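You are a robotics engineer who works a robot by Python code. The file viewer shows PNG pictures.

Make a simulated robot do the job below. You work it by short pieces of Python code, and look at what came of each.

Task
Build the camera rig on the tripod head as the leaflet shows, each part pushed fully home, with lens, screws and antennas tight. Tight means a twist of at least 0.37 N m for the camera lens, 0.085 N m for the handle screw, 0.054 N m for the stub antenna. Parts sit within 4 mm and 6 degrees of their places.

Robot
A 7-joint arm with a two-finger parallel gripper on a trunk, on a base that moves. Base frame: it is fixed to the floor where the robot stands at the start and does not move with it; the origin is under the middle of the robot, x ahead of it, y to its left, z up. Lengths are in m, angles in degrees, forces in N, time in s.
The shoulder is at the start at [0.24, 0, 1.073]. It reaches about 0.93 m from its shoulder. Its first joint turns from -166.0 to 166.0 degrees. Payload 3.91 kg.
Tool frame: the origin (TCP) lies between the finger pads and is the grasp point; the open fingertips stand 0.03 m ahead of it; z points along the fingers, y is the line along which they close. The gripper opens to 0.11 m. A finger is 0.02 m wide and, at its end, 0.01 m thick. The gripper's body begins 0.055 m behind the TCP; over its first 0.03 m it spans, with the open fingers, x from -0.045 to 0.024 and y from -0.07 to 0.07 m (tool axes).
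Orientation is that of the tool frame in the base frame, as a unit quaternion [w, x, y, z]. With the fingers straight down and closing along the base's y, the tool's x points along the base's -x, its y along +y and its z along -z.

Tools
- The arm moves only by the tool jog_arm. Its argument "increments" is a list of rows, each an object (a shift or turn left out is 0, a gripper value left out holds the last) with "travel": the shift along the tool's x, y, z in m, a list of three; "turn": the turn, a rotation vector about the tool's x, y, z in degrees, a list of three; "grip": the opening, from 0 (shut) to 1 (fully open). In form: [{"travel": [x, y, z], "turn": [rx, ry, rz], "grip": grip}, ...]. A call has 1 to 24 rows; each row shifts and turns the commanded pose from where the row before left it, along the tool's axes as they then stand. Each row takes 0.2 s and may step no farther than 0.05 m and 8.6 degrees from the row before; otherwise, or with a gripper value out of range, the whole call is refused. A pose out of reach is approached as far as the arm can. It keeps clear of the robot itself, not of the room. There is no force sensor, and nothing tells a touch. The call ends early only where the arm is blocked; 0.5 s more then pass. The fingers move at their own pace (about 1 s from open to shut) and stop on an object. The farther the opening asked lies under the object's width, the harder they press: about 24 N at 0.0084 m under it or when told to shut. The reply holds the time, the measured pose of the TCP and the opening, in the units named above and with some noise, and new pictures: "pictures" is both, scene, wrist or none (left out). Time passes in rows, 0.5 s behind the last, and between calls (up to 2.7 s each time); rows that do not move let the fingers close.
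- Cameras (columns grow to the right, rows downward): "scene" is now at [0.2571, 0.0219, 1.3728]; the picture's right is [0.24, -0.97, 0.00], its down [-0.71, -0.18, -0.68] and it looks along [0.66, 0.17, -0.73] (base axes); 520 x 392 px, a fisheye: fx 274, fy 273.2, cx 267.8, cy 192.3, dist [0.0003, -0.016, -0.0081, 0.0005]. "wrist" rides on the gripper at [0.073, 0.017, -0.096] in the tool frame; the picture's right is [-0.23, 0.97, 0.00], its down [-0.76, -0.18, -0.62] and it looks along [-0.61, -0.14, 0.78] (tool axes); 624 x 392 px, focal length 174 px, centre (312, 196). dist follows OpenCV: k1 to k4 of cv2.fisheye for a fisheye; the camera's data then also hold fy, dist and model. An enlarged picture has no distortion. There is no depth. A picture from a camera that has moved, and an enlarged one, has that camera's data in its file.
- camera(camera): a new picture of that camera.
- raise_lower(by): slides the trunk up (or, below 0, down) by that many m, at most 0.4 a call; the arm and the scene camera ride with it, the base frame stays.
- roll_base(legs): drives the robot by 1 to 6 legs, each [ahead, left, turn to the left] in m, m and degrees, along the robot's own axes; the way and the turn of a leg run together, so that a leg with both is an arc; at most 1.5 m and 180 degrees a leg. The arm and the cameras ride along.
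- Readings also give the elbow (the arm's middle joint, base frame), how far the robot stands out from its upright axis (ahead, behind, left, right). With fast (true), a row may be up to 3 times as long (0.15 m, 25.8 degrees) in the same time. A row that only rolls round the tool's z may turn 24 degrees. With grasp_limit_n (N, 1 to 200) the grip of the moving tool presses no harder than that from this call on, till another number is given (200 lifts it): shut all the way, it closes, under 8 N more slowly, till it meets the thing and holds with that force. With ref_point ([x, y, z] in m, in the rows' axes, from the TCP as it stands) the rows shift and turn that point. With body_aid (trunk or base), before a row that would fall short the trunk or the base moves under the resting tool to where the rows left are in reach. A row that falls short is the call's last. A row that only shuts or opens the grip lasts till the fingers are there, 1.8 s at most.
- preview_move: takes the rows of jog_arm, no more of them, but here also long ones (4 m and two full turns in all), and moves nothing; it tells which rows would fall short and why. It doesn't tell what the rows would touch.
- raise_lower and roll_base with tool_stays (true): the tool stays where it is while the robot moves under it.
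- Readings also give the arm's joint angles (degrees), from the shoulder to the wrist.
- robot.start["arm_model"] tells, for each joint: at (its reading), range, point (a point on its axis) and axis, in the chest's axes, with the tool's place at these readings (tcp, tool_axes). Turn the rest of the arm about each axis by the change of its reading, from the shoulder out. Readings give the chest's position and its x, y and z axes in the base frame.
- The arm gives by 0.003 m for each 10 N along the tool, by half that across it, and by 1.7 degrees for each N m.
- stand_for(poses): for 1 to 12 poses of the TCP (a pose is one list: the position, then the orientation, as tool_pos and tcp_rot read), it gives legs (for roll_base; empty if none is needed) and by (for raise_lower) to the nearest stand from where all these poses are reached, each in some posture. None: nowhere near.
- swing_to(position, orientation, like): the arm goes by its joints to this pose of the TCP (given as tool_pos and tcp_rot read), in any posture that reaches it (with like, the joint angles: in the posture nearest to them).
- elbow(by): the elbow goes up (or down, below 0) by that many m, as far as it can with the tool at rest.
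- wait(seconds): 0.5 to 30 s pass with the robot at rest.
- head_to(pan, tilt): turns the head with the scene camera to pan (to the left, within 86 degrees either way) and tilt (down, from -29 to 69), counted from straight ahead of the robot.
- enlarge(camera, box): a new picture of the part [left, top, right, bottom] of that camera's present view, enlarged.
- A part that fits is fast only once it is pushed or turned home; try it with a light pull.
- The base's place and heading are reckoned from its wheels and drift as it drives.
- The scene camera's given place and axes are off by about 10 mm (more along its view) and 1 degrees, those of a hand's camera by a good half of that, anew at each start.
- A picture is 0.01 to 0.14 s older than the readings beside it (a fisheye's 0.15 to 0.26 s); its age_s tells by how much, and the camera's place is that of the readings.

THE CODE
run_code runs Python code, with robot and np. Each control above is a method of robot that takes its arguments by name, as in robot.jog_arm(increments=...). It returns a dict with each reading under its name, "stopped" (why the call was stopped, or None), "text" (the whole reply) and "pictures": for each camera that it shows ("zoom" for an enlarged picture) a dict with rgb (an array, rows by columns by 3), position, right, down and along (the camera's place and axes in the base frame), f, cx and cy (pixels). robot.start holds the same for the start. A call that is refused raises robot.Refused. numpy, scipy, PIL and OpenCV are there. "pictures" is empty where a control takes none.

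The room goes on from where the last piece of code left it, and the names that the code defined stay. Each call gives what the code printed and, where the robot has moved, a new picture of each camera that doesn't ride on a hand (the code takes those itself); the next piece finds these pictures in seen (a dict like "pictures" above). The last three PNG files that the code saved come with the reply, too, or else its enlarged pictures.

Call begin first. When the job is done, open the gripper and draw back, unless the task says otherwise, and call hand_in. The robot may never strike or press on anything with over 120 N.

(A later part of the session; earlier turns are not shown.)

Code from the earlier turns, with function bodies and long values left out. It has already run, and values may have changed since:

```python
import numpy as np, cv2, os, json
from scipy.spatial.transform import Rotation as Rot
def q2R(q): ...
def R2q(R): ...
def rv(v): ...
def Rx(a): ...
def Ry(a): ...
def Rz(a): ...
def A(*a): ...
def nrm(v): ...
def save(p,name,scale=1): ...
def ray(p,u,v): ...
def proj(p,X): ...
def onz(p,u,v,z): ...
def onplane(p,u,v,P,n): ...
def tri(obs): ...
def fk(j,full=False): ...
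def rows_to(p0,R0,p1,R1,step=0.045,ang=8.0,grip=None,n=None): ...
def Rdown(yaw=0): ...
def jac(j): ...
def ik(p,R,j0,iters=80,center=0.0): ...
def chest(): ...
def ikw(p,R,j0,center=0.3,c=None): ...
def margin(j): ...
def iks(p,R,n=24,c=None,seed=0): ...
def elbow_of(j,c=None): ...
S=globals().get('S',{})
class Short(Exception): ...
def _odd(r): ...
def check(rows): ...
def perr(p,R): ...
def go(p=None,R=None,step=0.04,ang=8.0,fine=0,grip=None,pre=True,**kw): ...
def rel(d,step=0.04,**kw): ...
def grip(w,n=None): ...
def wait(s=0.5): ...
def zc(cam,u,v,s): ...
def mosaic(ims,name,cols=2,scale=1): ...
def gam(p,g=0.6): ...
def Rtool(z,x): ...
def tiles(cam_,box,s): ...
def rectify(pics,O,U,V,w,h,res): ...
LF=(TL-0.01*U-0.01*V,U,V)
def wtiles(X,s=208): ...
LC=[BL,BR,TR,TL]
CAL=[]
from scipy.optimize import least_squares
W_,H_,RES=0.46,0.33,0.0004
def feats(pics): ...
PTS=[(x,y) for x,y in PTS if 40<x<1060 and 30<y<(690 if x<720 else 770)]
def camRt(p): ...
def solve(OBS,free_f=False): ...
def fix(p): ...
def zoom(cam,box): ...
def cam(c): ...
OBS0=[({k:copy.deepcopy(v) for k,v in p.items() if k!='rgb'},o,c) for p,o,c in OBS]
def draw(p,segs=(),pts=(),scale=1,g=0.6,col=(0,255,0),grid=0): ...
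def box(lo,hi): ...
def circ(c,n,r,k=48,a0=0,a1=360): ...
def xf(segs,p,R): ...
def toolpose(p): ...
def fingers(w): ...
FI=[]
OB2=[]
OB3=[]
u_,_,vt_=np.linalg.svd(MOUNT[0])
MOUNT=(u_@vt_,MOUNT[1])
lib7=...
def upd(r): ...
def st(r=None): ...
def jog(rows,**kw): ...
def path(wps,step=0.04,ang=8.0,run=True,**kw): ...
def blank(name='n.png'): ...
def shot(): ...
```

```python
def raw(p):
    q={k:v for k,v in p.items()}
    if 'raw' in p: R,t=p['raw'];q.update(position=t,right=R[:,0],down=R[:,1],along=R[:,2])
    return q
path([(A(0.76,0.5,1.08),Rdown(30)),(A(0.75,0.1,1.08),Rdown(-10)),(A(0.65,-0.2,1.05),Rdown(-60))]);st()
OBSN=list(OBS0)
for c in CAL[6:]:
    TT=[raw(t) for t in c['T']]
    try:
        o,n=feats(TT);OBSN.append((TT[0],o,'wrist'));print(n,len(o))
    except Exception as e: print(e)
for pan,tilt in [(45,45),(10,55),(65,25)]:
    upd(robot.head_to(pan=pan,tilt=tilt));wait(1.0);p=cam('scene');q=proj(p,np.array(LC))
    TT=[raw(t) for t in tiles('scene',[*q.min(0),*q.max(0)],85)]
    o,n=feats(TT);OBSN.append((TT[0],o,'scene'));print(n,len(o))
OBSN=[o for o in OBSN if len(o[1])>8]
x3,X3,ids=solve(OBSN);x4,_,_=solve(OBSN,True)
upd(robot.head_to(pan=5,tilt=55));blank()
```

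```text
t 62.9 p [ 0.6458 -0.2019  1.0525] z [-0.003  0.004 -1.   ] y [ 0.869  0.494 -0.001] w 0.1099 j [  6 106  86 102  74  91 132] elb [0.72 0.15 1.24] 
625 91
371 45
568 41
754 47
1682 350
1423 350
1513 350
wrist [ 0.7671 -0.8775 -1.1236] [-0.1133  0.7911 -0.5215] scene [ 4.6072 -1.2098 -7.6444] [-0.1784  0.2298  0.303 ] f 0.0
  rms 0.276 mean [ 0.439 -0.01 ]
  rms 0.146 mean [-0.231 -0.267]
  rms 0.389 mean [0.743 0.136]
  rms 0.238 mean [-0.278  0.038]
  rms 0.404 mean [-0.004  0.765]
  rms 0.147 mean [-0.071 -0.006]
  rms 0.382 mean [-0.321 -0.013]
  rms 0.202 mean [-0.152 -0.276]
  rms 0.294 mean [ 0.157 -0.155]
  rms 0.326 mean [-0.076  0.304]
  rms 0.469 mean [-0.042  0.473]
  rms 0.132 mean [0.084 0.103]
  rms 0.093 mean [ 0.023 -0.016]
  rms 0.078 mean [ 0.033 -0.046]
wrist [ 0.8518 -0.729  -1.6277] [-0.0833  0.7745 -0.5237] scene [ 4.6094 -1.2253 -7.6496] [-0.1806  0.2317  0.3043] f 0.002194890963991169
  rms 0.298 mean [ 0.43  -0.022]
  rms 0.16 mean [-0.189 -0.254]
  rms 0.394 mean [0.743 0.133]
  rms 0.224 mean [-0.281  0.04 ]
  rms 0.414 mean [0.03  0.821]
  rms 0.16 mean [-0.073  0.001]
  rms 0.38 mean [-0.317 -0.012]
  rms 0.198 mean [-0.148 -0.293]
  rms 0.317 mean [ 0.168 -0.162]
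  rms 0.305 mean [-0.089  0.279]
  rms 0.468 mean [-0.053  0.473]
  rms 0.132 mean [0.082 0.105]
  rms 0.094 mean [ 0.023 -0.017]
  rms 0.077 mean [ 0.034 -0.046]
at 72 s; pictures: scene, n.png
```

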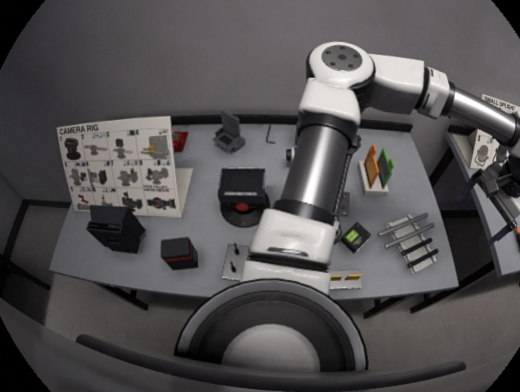

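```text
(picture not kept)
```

```python
ix={i:k for k,i in enumerate(ids)}
for p_,o,c in OBSN:
    R,t=camRt(p_);d=x3[:6] if c=='wrist' else x3[6:12]
    t=t+R@d[:3];R=R@Rot.from_rotvec(d[3:]).as_matrix();k=[i for i in o if i in ix];Xk=X3[[ix[i] for i in k]];ob=np.array([o[i] for i in k])
    def f(x):
        Y=(Xk-t-x[:3])@(Rot.from_rotvec(x[3:]).as_matrix()@R);return ((Y[:,:2]/Y[:,2:]-ob)*Y[:,2:]*1000).ravel()
    s=least_squares(f,np.zeros(6),loss='soft_l1',f_scale=0.1);print(c,len(k),s.fun.std().round(3),(s.x[:3]*1000).round(2),np.degrees(s.x[3:]).round(3))
print(x3[12:])
```

```text
wrist 68 0.08 [-0.71  0.29 -0.03] [-0.018 -0.115  0.003]
wrist 69 0.058 [ 0.79 -0.35 -0.85] [ 0.085 -0.011  0.049]
wrist 85 0.079 [ 0.37 -0.08 -0.64] [-0.016  0.01   0.152]
wrist 63 0.04 [-0.48  0.84  1.14] [-0.161  0.049 -0.064]
wrist 32 0.05 [-0.78  0.1   0.32] [-0.084 -0.046 -0.101]
wrist 53 0.043 [-1.24  0.35  0.41] [-0.049 -0.059 -0.152]
scene 350 0.028 [ 1.55  2.75 -0.16] [-0.114  0.06  -0.013]
wrist 91 0.077 [0.7  0.74 0.74] [-0.123  0.065  0.042]
wrist 45 0.047 [-0.28 -0.65 -0.98] [ 0.186 -0.031 -0.07 ]
wrist 41 0.07 [ 0.37 -0.17 -0.59] [ 0.036 -0.099  0.072]
wrist 47 0.066 [-0.08  1.01 -0.48] [-0.088 -0.098 -0.159]
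scene 350 0.086 [-0.41 -1.31 -0.76] [ 0.077 -0.045  0.029]
scene 350 0.072 [-0.34 -0.56 -0.54] [ 0.04  -0.038  0.009]
scene 350 0.055 [ 0.39 -0.11  0.36] [ 0.01   0.041 -0.004]
[-0.      0.0341  0.012   0.0011 -0.0104 -0.0026  0.0097  0.0529 -0.0027 -0.0113 -0.0403  0.    ]
at 72 s; pictures: none, as the robot has not moved
```

```python
DEL={'wrist':x3[:6].copy(),'scene':x3[6:12].copy()}
def show():
    print(((S['p']-p0)*1000).round(2),'reading-cam',((np.array(S['r']['tool_pos'])-S['p'])*1000).round(2),'rot',np.degrees(Rot.from_matrix(S['R']@R0.T).as_rotvec()).round(3),S['r']['chest position'])
wait(0.5);p0=S['p'].copy();R0=S['R'].copy();show()
for d in [(0,0,0),(0,0,-.001),(0,0,-.001),(0,0,-.002),(0,0,.004),(0.001,0,0),(0.001,0,0),(-.002,0,0),(0,.0005,0),(0,.0005,0),(0,-.001,0),(0,0.01,0),(0,0.02,0),(0,-0.03,0),(0,0,0)]:
    rel(d);print(d,end=' ');show()
```

```text
[0. 0. 0.] reading-cam [ 0.05 -0.61  1.64] rot [0. 0. 0.] [0.2835, 0.2215, 1.1459]
(0, 0, 0) [0. 0. 0.] reading-cam [ 0.05 -0.61  1.64] rot [0. 0. 0.] [0.2835, 0.2215, 1.1459]
(0, 0, -0.001) [ 2.1  -0.05 -1.1 ] reading-cam [-0.15 -1.46  2.04] rot [-0.02   0.078 -0.056] [0.2835, 0.2215, 1.1459]
(0, 0, -0.001) [ 2.22 -1.84 -2.18] reading-cam [-0.08  1.93  3.12] rot [ 0.053  0.037 -0.09 ] [0.2835, 0.2215, 1.1459]
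(0, 0, -0.002) [ 2.82 -0.65 -3.31] reading-cam [-1.58  0.73  1.85] rot [-0.085  0.039 -0.008] [0.2836, 0.2215, 1.1459]
(0, 0, 0.004) [ 3.84 -0.82  1.28] reading-cam [-0.9   0.91  0.66] rot [-0.075  0.049  0.021] [0.2835, 0.2215, 1.1459]
(0.001, 0, 0) [ 3.6  -0.25 -1.82] reading-cam [ 0.05 -1.06  2.66] rot [ 0.026 -0.046  0.016] [0.2835, 0.2215, 1.1459]
(0.001, 0, 0) [ 3.71 -0.27 -1.8 ] reading-cam [ 0.04 -1.05  2.64] rot [ 0.015 -0.045  0.024] [0.2835, 0.2215, 1.1459]
(-0.002, 0, 0) [ 1.85  0.59 -0.81] reading-cam [-1.7  -0.21  2.45] rot [-0.054 -0.059 -0.039] [0.2835, 0.2216, 1.1459]
(0, 0.0005, 0) [ 1.74  0.4  -0.82] reading-cam [-1.59 -0.11  2.46] rot [-0.049 -0.054 -0.042] [0.2835, 0.2215, 1.1459]
(0, 0.0005, 0) [ 1.85  0.41 -0.82] reading-cam [-1.7  -0.22  2.46] rot [-0.046 -0.055 -0.032] [0.2835, 0.2215, 1.1459]
(0, -0.001, 0) [ 1.85  0.41 -0.82] reading-cam [-1.6  -0.12  2.46] rot [-0.047 -0.05  -0.026] [0.2835, 0.2215, 1.1459]
(0, 0.01, 0) [ 2.32  9.77 -0.02] reading-cam [-0.47  0.12 -0.04] rot [-0.177  0.101 -0.09 ] [0.2835, 0.2214, 1.1459]
(0, 0.02, 0) [ 4.4  30.35 -1.19] reading-cam [-1.15 -0.56  0.93] rot [-0.079 -0.03  -0.042] [0.2835, 0.2215, 1.1459]
(0, -0.03, 0) [ 2.85 -1.72 -0.66] reading-cam [-0.9   0.91  0.5 ] rot [ 0.11   0.074 -0.019] [0.2835, 0.2216, 1.1459]
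(0, 0, 0) [ 2.93 -1.78 -0.63] reading-cam [-0.98  0.97  0.47] rot [ 0.015  0.023 -0.026] [0.2835, 0.2213, 1.1459]
at 79 s; pictures: scene
```

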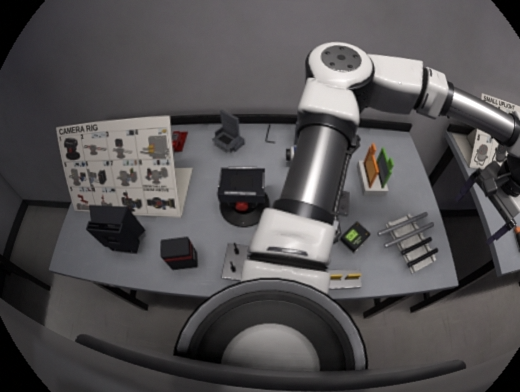

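```python
path([(A(0.72,-0.15,0.95),Rdown(-20))]);st()
upd(robot.head_to(pan=-35,tilt=48));wait(1)
p=cam('scene');q=proj(p,S['p']);z0=zc('scene',q[0],q[1],70)
def track(z0,z1,c,h=40,s=25):
    a=cv2.cvtColor(gam(z0),cv2.COLOR_RGB2GRAY);b=cv2.cvtColor(gam(z1),cv2.COLOR_RGB2GRAY);x,y=int(c[0]),int(c[1])
    cc=cv2.matchTemplate(b[y-h-s:y+h+s+1,x-h-s:x+h+s+1],a[y-h:y+h+1,x-h:x+h+1],cv2.TM_CCOEFF_NORMED);iy,ix=np.unravel_index(cc.argmax(),cc.shape)
    if not(0<ix<2*s and 0<iy<2*s): return A(np.nan,np.nan)
    dx=0.5*(cc[iy,ix-1]-cc[iy,ix+1])/(cc[iy,ix-1]-2*cc[iy,ix]+cc[iy,ix+1]);dy=0.5*(cc[iy-1,ix]-cc[iy+1,ix])/(cc[iy-1,ix]-2*cc[iy,ix]+cc[iy+1,ix])
    return A(ix-s+dx,iy-s+dy)
mosaic([draw(z0,xf(fingers(S['w']),S['p'],S['R'])),gam(S['pic'])],'a.png')
```

```text
t 81.0 p [ 0.722  -0.1499  0.9493] z [-0.004 -0.003 -1.   ] y [ 0.339  0.941 -0.004] w 0.1099 j [ -4 100  96 104  82  81 101] elb [0.74 0.21 1.2 ]
at 83 s; pictures: scene, a.png
```

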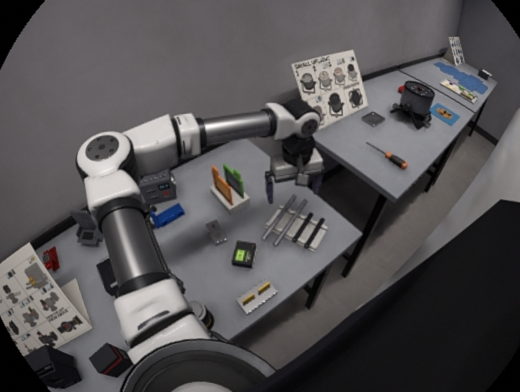

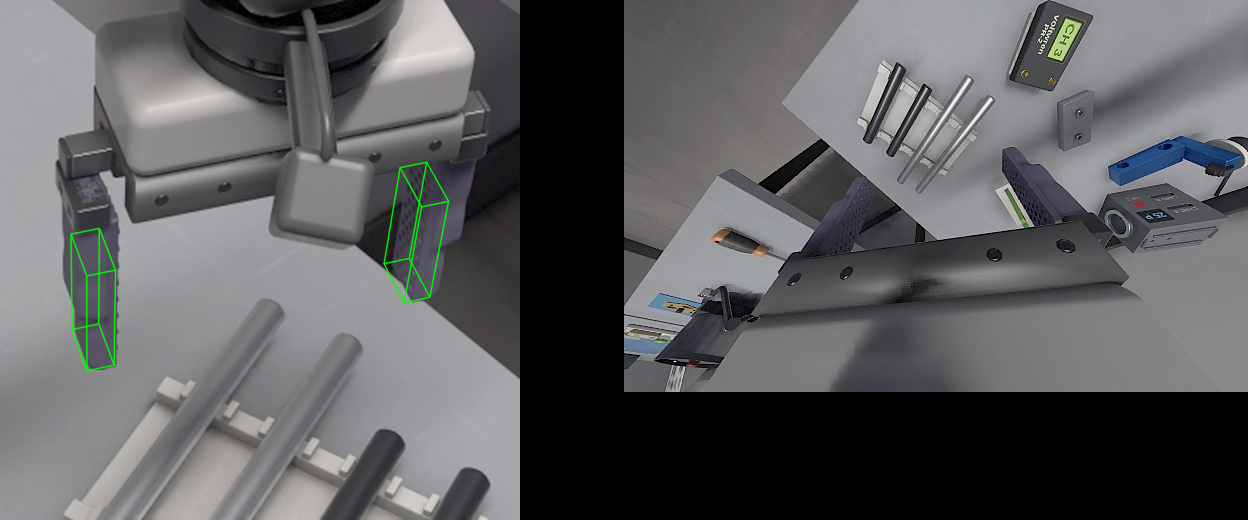

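```python
mmpp=np.linalg.norm(S['p']-z0['position'])/z0['f']*1000;print(mmpp)
def px(d): return proj(z0,P0+d)-proj(z0,P0)
P0=S['p'].copy();cum=np.zeros(3)
dr=nrm(np.cross(S['p']-z0['position'],[0,0,1]))
for d in [0*dr,.0005*dr,.0005*dr,.0005*dr,.0005*dr,.001*dr,.001*dr,-.0005*dr,-.0005*dr,-.001*dr,-.001*dr,-.001*dr,A(0,0,.0005),A(0,0,.0005),A(0,0,.001),A(0,0,.001),A(0,0,-.001),A(0,0,-.001),A(0,0,-.001),0*dr]:
    rel(d);cum=cum+d;z1=zc('scene',q[0],q[1],70)
    print((d*1000).round(2),'cmd px',px(cum).round(1),'seen',track(z0,z1,(160,200)).round(1),'bg',track(z0,z1,(250,430)).round(1),'campose',px(S['p']-P0).round(1),'reading',px(np.array(S['r']['tool_pos'])-P0).round(1))
blank()
```

```text
0.35267405309773336
[-0. -0.  0.] cmd px [0. 0.] seen [-0. -0.] bg [-0. -0.] campose [-0. -0.] reading [0.2 1.6]
[-0.34 -0.37  0.  ] cmd px [1.4 0.1] seen [-0.  0.] bg [-0. -0.] campose [3.3 5. ] reading [ 6.3 -1.4]
[-0.34 -0.37  0.  ] cmd px [2.8 0.3] seen [3.3 0.6] bg [0. 0.] campose [6.3 5.9] reading [ 9.2 -1.5]
[-0.34 -0.37  0.  ] cmd px [4.3 0.4] seen [6.7 2.5] bg [-0.1  0. ] campose [6.1 5.6] reading [ 9.1 -1.7]
[-0.34 -0.37  0.  ] cmd px [5.7 0.6] seen [6.6 2.2] bg [-0.  0.] campose [5.3 6.6] reading [10.   0.9]
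[-0.68 -0.73  0.  ] cmd px [8.5 0.8] seen [10.1  4.6] bg [-0.  0.] campose [11.6  4.5] reading [16.5  0.3]
[-0.68 -0.73  0.  ] cmd px [11.4  1.1] seen [13.4  2.3] bg [-0.  0.] campose [14.6  7.1] reading [17.3  3.5]
[ 0.34  0.37 -0.  ] cmd px [10.  1.] seen [13.8  2.2] bg [-0.  0.] campose [10.3  1.8] reading [12.5  4.3]
[ 0.34  0.37 -0.  ] cmd px [8.5 0.8] seen [12.4  3.4] bg [-0.  0.] campose [10.3  1.7] reading [12.5  4.1]
[ 0.68  0.73 -0.  ] cmd px [5.7 0.6] seen [9.1 1. ] bg [-0. -0.] campose [3.6 5.7] reading [5.2 3. ]
[ 0.68  0.73 -0.  ] cmd px [2.8 0.3] seen [5.3 2.4] bg [-0.1  0. ] campose [1.4 5.3] reading [ 3.2 -0.9]
[ 0.68  0.73 -0.  ] cmd px [0. 0.] seen [2.6 2.4] bg [-0.  0.] campose [-0.3  3. ] reading [-1.9  2.6]
[0.  0.  0.5] cmd px [ 0.1 -1. ] seen [-1.1  2.4] bg [0. 0.] campose [0.2 2.9] reading [-1.5  2.7]
[0.  0.  0.5] cmd px [ 0.2 -1.9] seen [-0.9  2.5] bg [-0.  0.] campose [3.  1.5] reading [ 5.5 -1.7]
[0. 0. 1.] cmd px [ 0.4 -3.9] seen [2.9 0.2] bg [-0.1  0. ] campose [2.7 1.4] reading [ 5.  -1.9]
[0. 0. 1.] cmd px [ 0.6 -5.8] seen [ 2.8 -0. ] bg [-0. -0.] campose [6.4 0. ] reading [ 8.5 -3. ]
[ 0.  0. -1.] cmd px [ 0.4 -3.9] seen [ 6.  -4.7] bg [0. 0.] campose [ 5.8 -0.8] reading [ 6.8 -5.2]
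[ 0.  0. -1.] cmd px [ 0.2 -1.9] seen [ 5.9 -2.3] bg [-0.  0.] campose [2.7 1.2] reading [7. 3.]
[ 0.  0. -1.] cmd px [0. 0.] seen [6.  0.1] bg [-0.  0.] campose [3.2 2.2] reading [-0.2 -0.8]
[-0. -0.  0.] cmd px [0. 0.] seen [2.4 0.2] bg [0. 0.] campose [3.5 2.4] reading [ 0.2 -0.7]
at 92 s; pictures: scene, n.png
```

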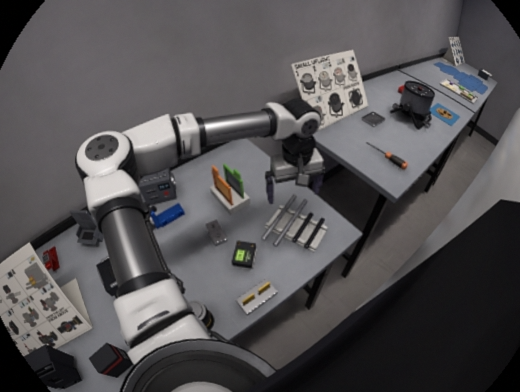

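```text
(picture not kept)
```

```python
def seen_():
    z1=zc('scene',q[0],q[1],70);return (track(z0,z1,(160,200))-px(cum)).round(1)
for d in [0*dr,.001*dr,.001*dr,-.001*dr,-.004*dr,.003*dr,A(0,0,.001),A(0,0,.003),A(0,0,-.001),A(0,0,-.003)]:
    rel(d);cum=cum+d;out=[seen_()]
    for k in (0.5,0.5,1,2): robot.wait(seconds=k);out.append(seen_())
    print((d*1000).round(1),'err px',*out)
blank()
```

```text
[-0. -0.  0.] err px [2.8 0.2] [2.7 0.1] [2.7 0.1] [2.7 0.1] [2.7 0.1]
[-0.7 -0.7  0. ] err px [-0.1 -0.2] [ 3.1 -0.1] [ 3.1 -0.2] [ 3.1 -0.1] [ 3.1 -0.2]
[-0.7 -0.7  0. ] err px [ 0.3 -0.4] [ 3.5 -0.4] [ 3.5 -0.4] [ 3.5 -0.4] [ 3.5 -0.4]
[ 0.7  0.7 -0. ] err px [ 6.3 -0.1] [2.9 2.3] [3.2 2.2] [3.2 2.2] [3.2 2.2]
[ 2.7  2.9 -0. ] err px [1.7 1.1] [4.8 1. ] [4.8 1. ] [4.8 1.1] [4.8 1. ]
[-2.  -2.2  0. ] err px [0.2 2.7] [4.5 1.3] [4.2 1.2] [4.2 1.3] [4.1 1.2]
[0. 0. 1.] err px [4.  3.2] [4.  0.9] [4.1 1. ] [4.1 1. ] [4.1 1. ]
[0. 0. 3.] err px [3.4 6.4] [3.6 2.2] [3.5 2.4] [3.5 2.4] [3.5 2.4]
[ 0.  0. -1.] err px [3.7 0.4] [3.7 0.4] [3.7 0.4] [3.7 0.4] [3.7 0.4]
[ 0.  0. -3.] err px [ 4.3 -5.2] [4.3 1.6] [4.2 1.3] [4.3 1.3] [4.3 1.3]
at 137 s; pictures: scene, n.png
```

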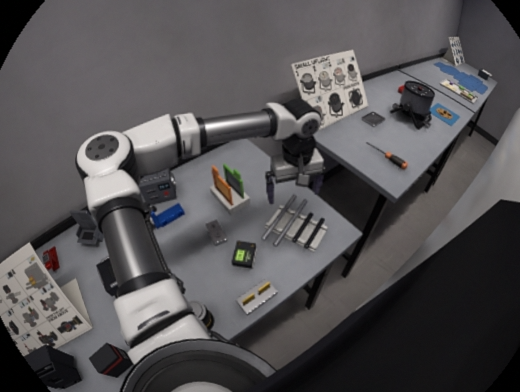

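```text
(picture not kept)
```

```python
def solve2(OBS,reads):
    ids=sorted({i for _,o,_ in OBS for i in o if sum(i in oo for _,oo,_ in OBS)>=3});ix={i:k for k,i in enumerate(ids)}
    uv=np.array([PTS[i] for i in ids])*RES;n=len(OBS)
    def pts(x):
        h=x[12:20];d=1+h[6]*uv[:,0]+h[7]*uv[:,1]
        u=((1+h[0])*uv[:,0]+h[1]*uv[:,1]+h[2])/d;v=(h[3]*uv[:,0]+(1+h[4])*uv[:,1]+h[5])/d
        nn=np.cross(LF[1],LF[2]);w=x[20]+x[21]*u+x[22]*v
        return LF[0]+u[:,None]*LF[1]+v[:,None]*LF[2]+w[:,None]*nn
    def res(x,split=False):
        X=pts(x);out=[];pri=[];wi=0
        for m,(p,o,c) in enumerate(OBS):
            R,t=camRt(p);e=x[23+6*m:29+6*m];t=t+e[:3];R=Rot.from_rotvec(e[3:]).as_matrix()@R
            pri+=[e[:3]/0.0007,e[3:]/np.radians(0.08)]
            if c=='wrist':
                pri.append((t-R@MOUNT[0].T@MOUNT[1]-reads[wi]-R@MOUNT[0].T@x[-3:])/0.0009);wi+=1
            d=x[:6] if c=='wrist' else x[6:12]
            t=t+R@d[:3];R=R@Rot.from_rotvec(d[3:]).as_matrix()
            k=[i for i in o if i in ix];Y=(X[[ix[i] for i in k]]-t)@R
            out.append(((Y[:,:2]/Y[:,2:]-np.array([o[i] for i in k]))*Y[:,2:]*1000).ravel()/0.12)
        return (out,pri) if split else np.concatenate(out+pri+[x[-3:]/0.0004])
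    s=least_squares(res,np.zeros(26+6*n),x_scale='jac',loss='soft_l1',f_scale=2.5)
    sd=np.sqrt(np.diag(np.linalg.inv(s.jac.T@s.jac)))
    print('wrist',s.x[:3]*1000,np.degrees(s.x[3:6]),'sd',sd[:3]*1000,np.degrees(sd[3:6]));print('scene',s.x[6:9]*1000,np.degrees(s.x[9:12]),'sd',sd[6:9]*1000,np.degrees(sd[9:12]));print(s.x[-3:]*1000)
    print((s.x[23:-3].reshape(-1,6)*A(1000,1000,1000,57.3,57.3,57.3)).round(2))
    return s.x,pts(s.x),ids
x5,X5,ids=solve2(OBSN,[c['p'] for c in CAL])
DEL={'wrist':x5[:6].copy(),'scene':x5[6:12].copy()}
ims=[]
for z in FI:
    fix(z);ims.append(draw(z,xf(fingers(z['w']),*toolpose(z)),g=0.5)[:260])
mosaic(ims,'a.png')
```

```text
wrist [ 0.2677 -1.6462 -0.582 ] [-0.2476  0.8754 -0.525 ] sd [0.2242 0.3228 0.4945] [0.027  0.0407 0.0589]
scene [ 4.8992  0.0122 -4.2002] [-0.1022  0.188   0.2462] sd [0.5326 0.5195 1.1534] [0.0488 0.0511 0.0727]
[ 0.0235 -0.1592  0.9002]
[[-0.38  0.12  0.56 -0.02 -0.02  0.03]
 [ 0.65 -0.09 -0.46  0.03  0.01 -0.01]
 [-0.13 -0.08 -0.54 -0.01  0.    0.06]
 [-0.61  0.1   0.88 -0.02 -0.05 -0.04]
 [-0.58 -0.59  0.77 -0.01 -0.   -0.06]
 [-0.48 -0.22  0.65  0.07  0.03 -0.01]
 [ 1.27  2.51  0.07 -0.09  0.06 -0.01]
 [ 0.23  0.34  0.66 -0.05 -0.02  0.02]
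 [-0.52  0.   -0.29  0.04 -0.02 -0.08]
 [ 0.83  0.14  0.17 -0.04  0.03  0.04]
 [ 0.34  0.25  0.18 -0.09 -0.01 -0.03]
 [-0.34 -1.43 -0.3   0.06 -0.06  0.01]
 [ 0.39  0.57  0.19  0.07 -0.02 -0.  ]
 [ 0.01 -1.63 -0.13 -0.02 -0.   -0.02]]
at 137 s; pictures: a.png
```

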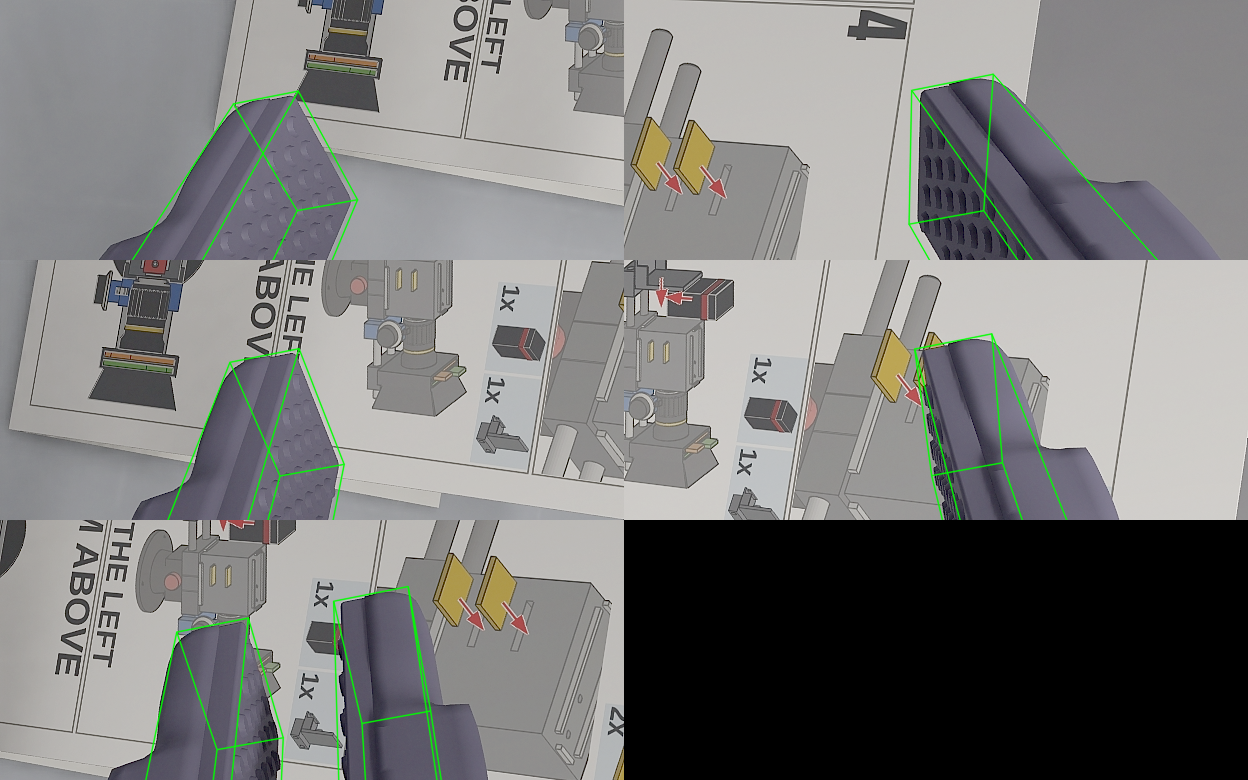

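```python
MOUNT=(MOUNT[0],A(0.0731,0.0166,-0.0955))
lib8=r'''
from scipy.optimize import least_squares
from scipy.ndimage import map_coordinates,gaussian_filter
def _exp(v): return Rot.from_rotvec(v).as_matrix()
def _log(R): return Rot.from_matrix(R).as_rotvec()
def _orth(R): u,_,vt=np.linalg.svd(R);return u@vt
def rawtool(p):
    R=np.stack([p['right'],p['down'],p['along']],1);Rt=_orth(R@MOUNT[0].T);return np.array(p['position'])-Rt@MOUNT[1],Rt
def setcam(p,R,t):
    p['position']=t;p['right'],p['down'],p['along']=R[:,0],R[:,1],R[:,2];return p
def wristpose(tp,tR):
    R=tR@MOUNT[0];t=tp+tR@MOUNT[1];d=DEL['wrist'];return R@_exp(d[3:]),t+R@d[:3]
def fix(p):
    if 'raw' not in p: p['raw']=(_orth(np.stack([p['right'],p['down'],p['along']],1)),np.array(p['position']))
    if 'tool' not in p: p['tool']=(S['p'].copy(),S['R'].copy());p['vid']=S['vid'];p['w']=S['w'];p['sid']=S['sid']
    if p['cam']=='wrist': return setcam(p,*wristpose(*p['tool']))
    R,t=p['raw'];d=DEL['scene'];return setcam(p,R@_exp(d[3:]),t+R@d[:3])
def zoom(cam,box):
    r=robot.enlarge(camera=cam,box=[int(round(b)) for b in box]); p=r['pictures']['zoom'];p['cam']=cam;return fix(p)
def cam(c):
    p=robot.camera(camera=c)['pictures'][c];p['cam']=c;return fix(p)
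S.setdefault('vid',0);S.setdefault('sid',0);S.setdefault('Pp',1e4);S.setdefault('Pr',1e4);S.setdefault('nz',np.zeros(3));S.setdefault('contact',False)
def upd(r,reset=False,moved=True):
    if 'tool_pos' not in r: return r
    S['w']=r['gripper_width'];S['j']=np.array(r['joint angles']);S['r']=r
    p=r['pictures'].get('wrist') or robot.camera(camera='wrist')['pictures']['wrist']
    mp,mR=rawtool(p);rp=np.array(r['tool_pos'])+mR@A(0,0,0.0009)
    nz=rp-mp;new=np.abs(nz-S['nz']).max()>0.00035;S['nz']=nz
    mp=0.62*mp+0.38*rp;S['mp'],S['mR']=mp,mR
    if reset: S['p'],S['R']=mp,mR;S['Pp']=0.4;S['Pr']=0.008;S['contact']=False
    S['dev']=(mp-S['p'])*1000;S['rdev']=np.degrees(_log(mR@S['R'].T))
    if new and not reset and not S['contact']:
        k=S['Pp']/(S['Pp']+0.45);S['p']=S['p']+k*(mp-S['p']);S['Pp']*=1-k
        k=S['Pr']/(S['Pr']+0.008);S['R']=_orth(_exp(k*_log(mR@S['R'].T))@S['R']);S['Pr']*=1-k
    if moved: S['vid']+=1
    p['cam']='wrist';S['pic']=fix(p)
    return r
def _prop(rows):
    d=a=0
    for row in rows:
        t=np.array(row.get('travel',[0,0,0]),float);w=np.array(row.get('turn',[0,0,0]),float)
        S['p']=S['p']+S['R']@t;S['R']=S['R']@rv(w);d+=np.linalg.norm(t)*1000;a+=np.linalg.norm(w)
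    S['Pp']+=(0.006*d)**2+(0.015*a)**2+(0.01 if d+a>0 else 0);S['Pr']+=(0.0006*d)**2+(0.003*a)**2+(0.0002 if d+a>0 else 0)
    return d+a>0
def jog(rows,settle=2,**kw):
    rows=list(rows)+[{}]*settle
    for i in range(0,len(rows),24):
        part=rows[i:i+24]
        r=robot.jog_arm(increments=[x if x else {'travel':[0,0,0]} for x in part],pictures='wrist',**kw)
        o=_odd(r)
        if r['stopped'] or o:
            upd(r,reset=True);st(); raise Short(str(r['stopped'])+' '+' | '.join(o))
        m=_prop(part)
        if i+24<len(rows):
            c=S['contact'];S['contact']=True;upd(r);S['contact']=c
        else: upd(r,moved=m or len(rows)>24)
    return r
def go(p=None,R=None,step=0.04,ang=8.0,grip=None,pre=True,fine=True,**kw):
    p=S['p'].copy() if p is None else np.array(p,float);R=S['R'].copy() if R is None else R
    rows=rows_to(S['p'],S['R'],p,R,step,ang,None if grip is None else grip/0.11)
    if pre and len(rows)>1: check(rows)
    jog(rows,**kw)
    if fine:
        e,a=perr(p,R)
        if e>0.0005 or a>0.15: jog(rows_to(S['p'],S['R'],p,R,step,ang))
def wait(s=0.5): return upd(robot.wait(seconds=s),moved=False)
def head(pan,tilt):
    r=robot.head_to(pan=float(np.clip(pan,-86,86)),tilt=float(np.clip(tilt,-29,69)));S['sid']+=1;upd(robot.wait(seconds=0.5),moved=False)
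def look(X):
    c,cR=chest();d=cR.T@(np.array(X)-c-A(0.1,0,0.3));head(np.degrees(np.arctan2(d[1],d[0])),np.degrees(np.arctan2(-d[2],np.hypot(d[0],d[1]))))
def trunk(by,**kw):
    r=robot.raise_lower(by=by,**kw);S['sid']+=1;upd(robot.wait(seconds=0.5),reset=True);return r
def roll(legs,**kw):
    r=robot.roll_base(legs=legs,**kw);S['sid']+=1;print(r['stopped'],_odd(r));upd(robot.wait(seconds=1.0),reset=True);print('base',S['r']['robot x, y, heading']);return r
def swing(p,R,like=None):
    kw={} if like is None else {'like':[float(x) for x in like]}
    r=robot.swing_to(position=[float(x) for x in p],orientation=R2q(R),**kw);upd(robot.wait(seconds=0.5),reset=True);return r
def elbow(by):
    r=robot.elbow(by=by);S['Pp']+=0.5;S['Pr']+=0.01;upd(robot.wait(seconds=0.5))
def grip(w,n=None):
    kw={} if n is None else {'grasp_limit_n':n}
    r=jog([{'grip':float(np.clip(w/0.11,0,1))}],**kw);return r['gripper_width']
def dev(tag=''): print(tag,'dev mm',S['dev'].round(1),'rot',S['rdev'].round(2),'w',S['w'])
def zat(c,X,size):
    """enlarged picture round the point X, covering about size m"""
    p=S['pic'] if c=='wrist' else cam('scene');X=np.array(X,float);q=proj(p,X);d=X-p['position']
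    if c=='wrist':
        s=size/(d@p['along'])*174.4*624/392/max(d@p['along']/np.linalg.norm(d),0.6)**0.5;return zc(c,q[0],q[1],float(np.clip(s,104,624)))
    return zc(c,q[0],q[1],float(np.clip(size/np.linalg.norm(d)*274,40,300)))
# ---------- models ----------
def Box(lo,hi,e=True,occ=True): return dict(t='box',lo=np.array(lo,float),hi=np.array(hi,float),p=np.zeros(3),R=np.eye(3),e=e,occ=occ)
def Cyl(a,b,r,e=True,occ=True,ends=(1,1)): return dict(t='cyl',a=np.array(a,float),b=np.array(b,float),r=r,p=np.zeros(3),R=np.eye(3),e=e,occ=occ,ends=ends)
def Ring(c,n,r): return dict(t='ring',c=np.array(c,float),n=np.array(n,float),r=r,p=np.zeros(3),R=np.eye(3),e=True,occ=False)
def Seg(a,b): return dict(t='seg',a=np.array(a,float),b=np.array(b,float),p=np.zeros(3),R=np.eye(3),e=True,occ=False)
def Poly(pts,close=True):
    pts=list(pts);return [Seg(a,b) for a,b in zip(pts,pts[1:]+pts[:1] if close else pts[1:])]
def place(prims,p,R,**kw): return [dict(m,p=np.array(p,float)+R@m['p'],R=R@m['R'],**kw) for m in prims]
def hand(w): return [Box([-.0105,w/2,-.055],[.0105,w/2+.011,.03],e=False),Box([-.0105,-w/2-.011,-.055],[.0105,-w/2,.03],e=False),Box([-.012,w/2,-.055],[.012,w/2+.018,.004],e=False),Box([-.012,-w/2-.018,-.055],[.012,-w/2,.004],e=False),Box([-.045,-.07,-.085],[.024,.07,-.054],e=False)]
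_BE=[(a,b) for a in range(8) for b in range(a+1,8) if bin(a^b).count('1')==1]
_BS=np.array([[x,y,z] for x in(0,1) for y in(0,1) for z in(0,1)],float);_BA=np.array([a for a,b in _BE]);_BB=np.array([b for a,b in _BE])
NS=10;_T=(np.arange(NS)+0.8)/(NS+0.6);_TH=np.arange(32)*2*np.pi/32
def _uv(n):
    n=n/np.linalg.norm(n);u=np.cross(n,[0.13,0.21,0.97]);u/=np.linalg.norm(u);return n,u,np.cross(n,u)
def _samp(m,c):
    c=m['R'].T@(c-m['p'])
    if m['t']=='box':
        C=m['lo']+_BS*(m['hi']-m['lo']);d=C[_BB]-C[_BA];X=(C[_BA][:,None]+d[:,None]*_T[None,:,None]).reshape(-1,3);T=np.repeat(d,NS,0)
    elif m['t']=='seg':
        d=m['b']-m['a'];X=m['a']+d*_T[:,None];T=np.tile(d,(NS,1))
    elif m['t']=='ring':
        n,u,v=_uv(m['n']);X=m['c']+m['r']*(np.cos(_TH)[:,None]*u+np.sin(_TH)[:,None]*v);T=-np.sin(_TH)[:,None]*u+np.cos(_TH)[:,None]*v
    else:
        d=m['b']-m['a'];n,u,v=_uv(d);ci=m['r']*(np.cos(_TH)[:,None]*u+np.sin(_TH)[:,None]*v);ti=-np.sin(_TH)[:,None]*u+np.cos(_TH)[:,None]*v
        w=c-m['a'];w=w-n*(w@n);L=np.linalg.norm(w);w/=L;s=min(m['r']/L,0.99);k=np.cross(n,w);tt=(np.arange(20)+0.8)/20.6
        X=[m['a']+m['r']*(s*w+g*np.sqrt(1-s*s)*k)+d*tt[:,None] for g in(1,-1)];T=[np.tile(d,(40,1))]
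        for e,P in zip(m['ends'],(m['a'],m['b'])):
            if e: X.append(P+ci);T.append(ti)
        X=np.vstack(X);T=np.vstack(T)
    T=T/np.maximum(np.linalg.norm(T,axis=1),1e-12)[:,None]
    return m['p']+X@m['R'].T,T@m['R'].T
def samples(prims,c):
    o=[_samp(m,c) for m in prims if m['e']]
    return (np.vstack([a for a,b in o]),np.vstack([b for a,b in o])) if o else (np.zeros((0,3)),np.zeros((0,3)))
def visible(prims,c,X):
    vis=np.ones(len(X),bool);L=np.linalg.norm(X-c,axis=1);tm=1-0.0008/L
    for m in prims:
        if not m['occ']: continue
        o=m['R'].T@(c-m['p']);d=(X-c)@m['R']
        if m['t']=='box':
            d=np.where(np.abs(d)<1e-12,1e-12,d);a=(m['lo']+5e-5-o)/d;b=(m['hi']-5e-5-o)/d;t0=np.minimum(a,b).max(1);t1=np.maximum(a,b).min(1)
        else:
            ax=m['b']-m['a'];H=np.linalg.norm(ax);n=ax/H;o=o-m['a'];oz=o@n;dz=d@n;dz=np.where(np.abs(dz)<1e-12,1e-12,dz);op=o-oz*n;dp=d-dz[:,None]*n
            a=np.maximum((dp*dp).sum(1),1e-16);b=dp@op;cc=op@op-(m['r']-1e-4)**2;D=b*b-a*cc;sq=np.sqrt(np.maximum(D,0))
            za=(5e-5-oz)/dz;zb=(H-5e-5-oz)/dz;t0=np.maximum((-b-sq)/a,np.minimum(za,zb));t1=np.where(D>0,np.minimum((-b+sq)/a,np.maximum(za,zb)),-1e9)
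        vis&=~((t0<t1)&(t0<tm)&(t1>0))
    return vis
def _view(p,corr):
    tp,tR=p['tool'];e=corr.get(('v',p['vid']))
    if e is not None: tp=tp+e[:3]/1000;tR=rv(e[3:])@tR
    q={k:p[k] for k in('f','cx','cy','fy','dist','model','rgb') if k in p}
    if p['cam']=='wrist': setcam(q,*wristpose(tp,tR))
    else:
        R=np.stack([p['right'],p['down'],p['along']],1);t=p['position'];e=corr.get(('s',p['sid'],p['vid']))
        if e is not None: t=t+e[:3]/1000;R=rv(e[3:])@R
        setcam(q,R,t)
    return q,tp,tR
def _world(prims,tp,tR): return [dict(m,p=tp+tR@m['p'],R=tR@m['R']) if m.get('held') else m for m in prims]
def _vis(prims,q,p,tp,tR):
    X,T=samples(prims,q['position']);H,W=p['rgb'].shape[:2]
    z=(X-q['position'])@q['along'];u=proj(q,X)
    ok=visible(prims+place(hand(p['w']),tp,tR),q['position'],X)&(z>0.02)&(u[:,0]>3)&(u[:,0]<W-3)&(u[:,1]>3)&(u[:,1]<H-3)
    t=proj(q,X+T*1e-4)-u;l=np.linalg.norm(t,axis=1);t/=np.maximum(l,1e-9)[:,None]
    return ok,u,np.stack([-t[:,1],t[:,0]],1)
def _search(p,u,n,rng):
    if '_g' not in p: p['_g']=[gaussian_filter((np.asarray(p['rgb'])[...,k]/255.)**0.6*255,0.7) for k in range(3)]
    s=np.arange(-rng-1,rng+1.01,0.5);t=np.stack([n[:,1],-n[:,0]],1);prof=np.zeros((3,len(u),len(s)))
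    for o in(-2,-1,0,1,2):
        P=u[:,None]+o*t[:,None]+s[None,:,None]*n[:,None]-0.5
        for k in range(3): prof[k]+=map_coordinates(p['_g'][k],[P[...,1],P[...,0]],order=1,mode='nearest')/5
    g=np.sqrt(((prof[:,:,2:]-prof[:,:,:-2])**2).mean(0));s=s[1:-1]
    pk=(g[:,1:-1]>=g[:,2:])&(g[:,1:-1]>=g[:,:-2]);sc=np.where(pk,np.sqrt(g[:,1:-1])*np.exp(-0.5*(s[1:-1]/(0.6*rng))**2),0)
    i=sc.argmax(1)+1;r=np.arange(len(u));a,b,c=g[r,i-1],g[r,i],g[r,i+1]
    off=s[i]+0.5*np.clip(0.5*(a-c)/np.minimum(a-2*b+c,-1e-9),-1,1)
    return off,np.where(sc.max(1)>0,b,0)
def fit(model,P,free,pics,rngs=(12,8,5,3),views=False,prior=None,gmin=2.5,quiet=False,pts=(),vs=(0.6,0.08),ss=(1.2,0.1)):
    """P: dict of parameters in mm and degrees. pts: (picture, function of P -> point in m, u, v, held)"""
    P=dict(P);free=free.split() if isinstance(free,str) else list(free);prior=prior or {}
    keys=[]
    if views:
        allp=list(pics)+[a[0] for a in pts]
        keys=sorted({('v',p['vid']) for p in allp}|{('s',p['sid'],p['vid']) for p in allp if p['cam']=='scene'})
    x=np.r_[[P[k] for k in free],np.zeros(6*len(keys))];x0=x.copy();nf=len(free)
    sig=np.r_[[prior.get(k,30.) for k in free],np.concatenate([np.repeat(vs if k[0]=='v' else ss,3) for k in keys]) if keys else []]
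    def unpack(x):
        Q=dict(P);Q.update(zip(free,x[:nf]));return Q,{k:x[nf+6*i:nf+6*i+6] for i,k in enumerate(keys)}
    for rng in (rngs if pics else [0]):
        Q,corr=unpack(x);M=model(Q) if pics else [];data=[]
        for p in pics:
            q,tp,tR=_view(p,corr);ok,u,n=_vis(_world(M,tp,tR),q,p,tp,tR);idx=np.where(ok)[0]
            if len(idx)==0: data.append(None);continue
            off,g=_search(p,u[idx],n[idx],rng);k=g>gmin;idx=idx[k]
            data.append((idx,u[idx]+n[idx]*off[k,None],n[idx],np.minimum(1,np.sqrt(g[k]/10))))
        def res(x):
            Q,corr=unpack(x);M=model(Q) if pics else [];out=[]
            for p,d in zip(pics,data):
                if d is None: continue
                q,tp,tR=_view(p,corr);X,_=samples(_world(M,tp,tR),q['position']);out.append(((proj(q,X[d[0]])-d[1])*d[2]).sum(1)*d[3])
            for a in pts:
                q,tp,tR=_view(a[0],corr);X=a[1](Q);X=tp+tR@X if len(a)>4 and a[4] else X;out.append(proj(q,X)-A(a[2],a[3]))
            return np.concatenate(out)
        r=res(x);J=np.stack([(res(x+np.eye(len(x))[i]*0.02)-r)/0.02 for i in range(len(x))],1)
        npt=2*len(pts)
        for outer in range(1 if pics else 8):
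            if outer: r=res(x);J=np.stack([(res(x+np.eye(len(x))[i]*0.02)-r)/0.02 for i in range(len(x))],1)
            dx=np.zeros(len(x))
            for it in range(12):
                e=r+J@dx;c=max(0.7,rng/4);w=(1/(1+(e/c)**2) if it else np.ones(len(e)))/2.5**2
                if npt: w[-npt:]=0.5
                H=J.T@(J*w[:,None])+np.diag(1/sig**2);dx=-np.linalg.solve(H,J.T@(w*r)+(x-x0)/sig**2)
            x=x+dx
    Q,corr=unpack(x);e=res(x);sd=np.sqrt(np.diag(np.linalg.inv(H)))
    for p in list(pics)+[a[0] for a in pts]: p['corr']=corr
    if not quiet:
        print('fit n',len(e),'med',np.median(np.abs(e)).round(2),'inl',(np.abs(e)<1.2).mean().round(2),'|',' '.join('%s=%.2f(%.2f)'%(k,Q[k],s) for k,s in zip(free,sd)))
        if npt: print('  pts',e[-npt:].round(1))
        for k in keys: print('  ',k,corr[k].round(2))
    Q['_corr']=corr
    return {k:(float(v) if k!='_corr' else v) for k,v in Q.items()}
def over(p,prims=(),g=0.6,scale=1,pts=(),col=(0,255,0)):
    im=np.ascontiguousarray(gam(p,g))
    if scale!=1: im=cv2.resize(im,None,fx=scale,fy=scale,interpolation=cv2.INTER_CUBIC)
    q,tp,tR=_view(p,p.get('corr',{}))
    if len(prims):
        ok,u,n=_vis(_world(list(prims),tp,tR),q,p,tp,tR)
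        for a,b in zip(u[ok]*scale-0.5,n[ok]):
            t=A(b[1],-b[0])*1.5;cv2.line(im,tuple(int(v) for v in((a-t)*16).round()),tuple(int(v) for v in((a+t)*16).round()),col,1,cv2.LINE_AA,4)
    for X in pts:
        a=(proj(q,X)*scale-0.5)*16
        if np.abs(a).max()<1e7: cv2.circle(im,tuple(int(v) for v in a.round()),40,(255,0,0),1,cv2.LINE_AA,4)
    return im
def show(pics,prims=(),name='a.png',cols=2,**kw): mosaic([over(p,prims,**kw) for p in pics],name,min(cols,len(pics)))
def pose(P,s=''):
    return A(P['x'+s],P['y'+s],P['z'+s])/1000,Rz(P.get('yaw'+s,0))@Ry(P.get('pitch'+s,0))@Rx(P.get('roll'+s,0))
def mm(*a): return np.array(a,float)/1000
'''
open('lib8.py','w').write(lib8); exec(lib8)
upd(robot.wait(seconds=0.5),reset=True)
go(A(0.77,0.33,1.04),Rdown(0));st();dev()
HP=[zat('wrist',A(0.80,0.33,0.86),0.12)]
go(A(0.80,0.22,0.97),Rdown(90));st();dev()
HP.append(zat('wrist',A(0.80,0.33,0.86),0.12))
show(HP)
```

```text
t 141.7 p [0.7696 0.3303 1.0392] z [ 0.002  0.001 -1.   ] y [0.001 1.    0.001] w 0.1099 j [-79 103  81 122  74  90 136] elb [0.49 0.55 1.23] 
 dev mm [-0.8  0.6 -1.6] rot [ 0.1  -0.22 -0.15] w 0.1099
t 145.4 p [0.8002 0.2202 0.9699] z [-0.001 -0.003 -1.   ] y [-1.     0.002  0.001] w 0.1099 j [-60 109  96 121  76  75  32] elb [0.59 0.5  1.26] 
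 dev mm [ 0.5  0.5 -0.1] rot [-0.33  0.18 -0.21] w 0.1099
at 145 s; pictures: scene, a.png
```

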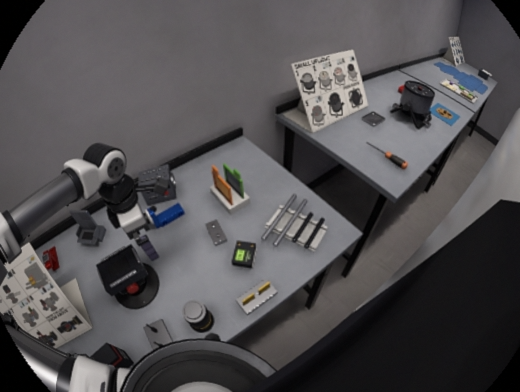

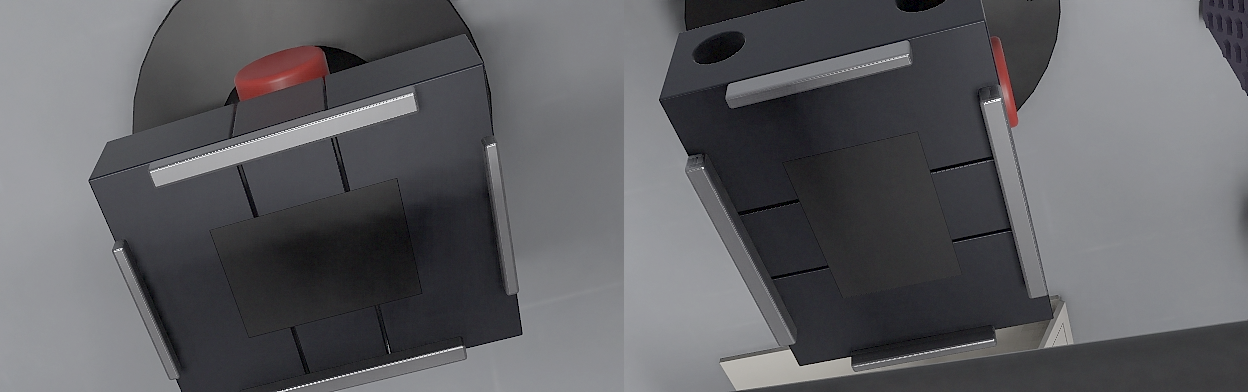

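```python
a,b=HP
fn=tri([(a,90,180),(b,361,20)]);rn=tri([(a,483,63),(b,428,318)]);rf=tri([(a,521,335),(b,175,365)]);print(fn,rn,rf)
go(A(0.80,0.20,0.90),Rdown(90));st();dev()
HP.append(zat('wrist',A(0.80,0.275,0.85),0.09))
go(A(0.80,0.2,1.0),Rdown(90))
path([(A(0.80,0.33,1.02),Rdown(180)),(A(0.80,0.44,0.97),Rdown(-90))]);go(A(0.80,0.44,0.93),Rdown(-90));st();dev()
HP.append(zat('wrist',A(0.80,0.385,0.85),0.10))
look(A(0.8,0.33,0.85));HP.append(zat('scene',A(0.80,0.33,0.83),0.17))
show(HP[2:])
```

```text
(array([0.7773, 0.266 , 0.8684]), [0.43, 0.43]) (array([0.77  , 0.3851, 0.8684]), [0.01, 0.01]) (array([0.8593, 0.3902, 0.8688]), [0.09, 0.09])
t 146.9 p [0.8001 0.2002 0.8999] z [-0.001 -0.002 -1.   ] y [-1.     0.001  0.001] w 0.1099 j [-55 104 105 120  84  70  27] elb [0.62 0.49 1.23] 
 dev mm [ 0.3  0.7 -0.4] rot [-0.3   0.2  -0.15] w 0.1099
t 156.1 p [0.8006 0.4398 0.9305] z [-0.001 -0.001 -1.   ] y [ 1.     0.003 -0.001] w 0.1099 j [ -80  107  104  110   78   72 -116] elb [0.47 0.56 1.24] 
 dev mm [ 1.2 -0.5  1. ] rot [-0.09  0.09  0.33] w 0.1099
at 158 s; pictures: scene, a.png
```

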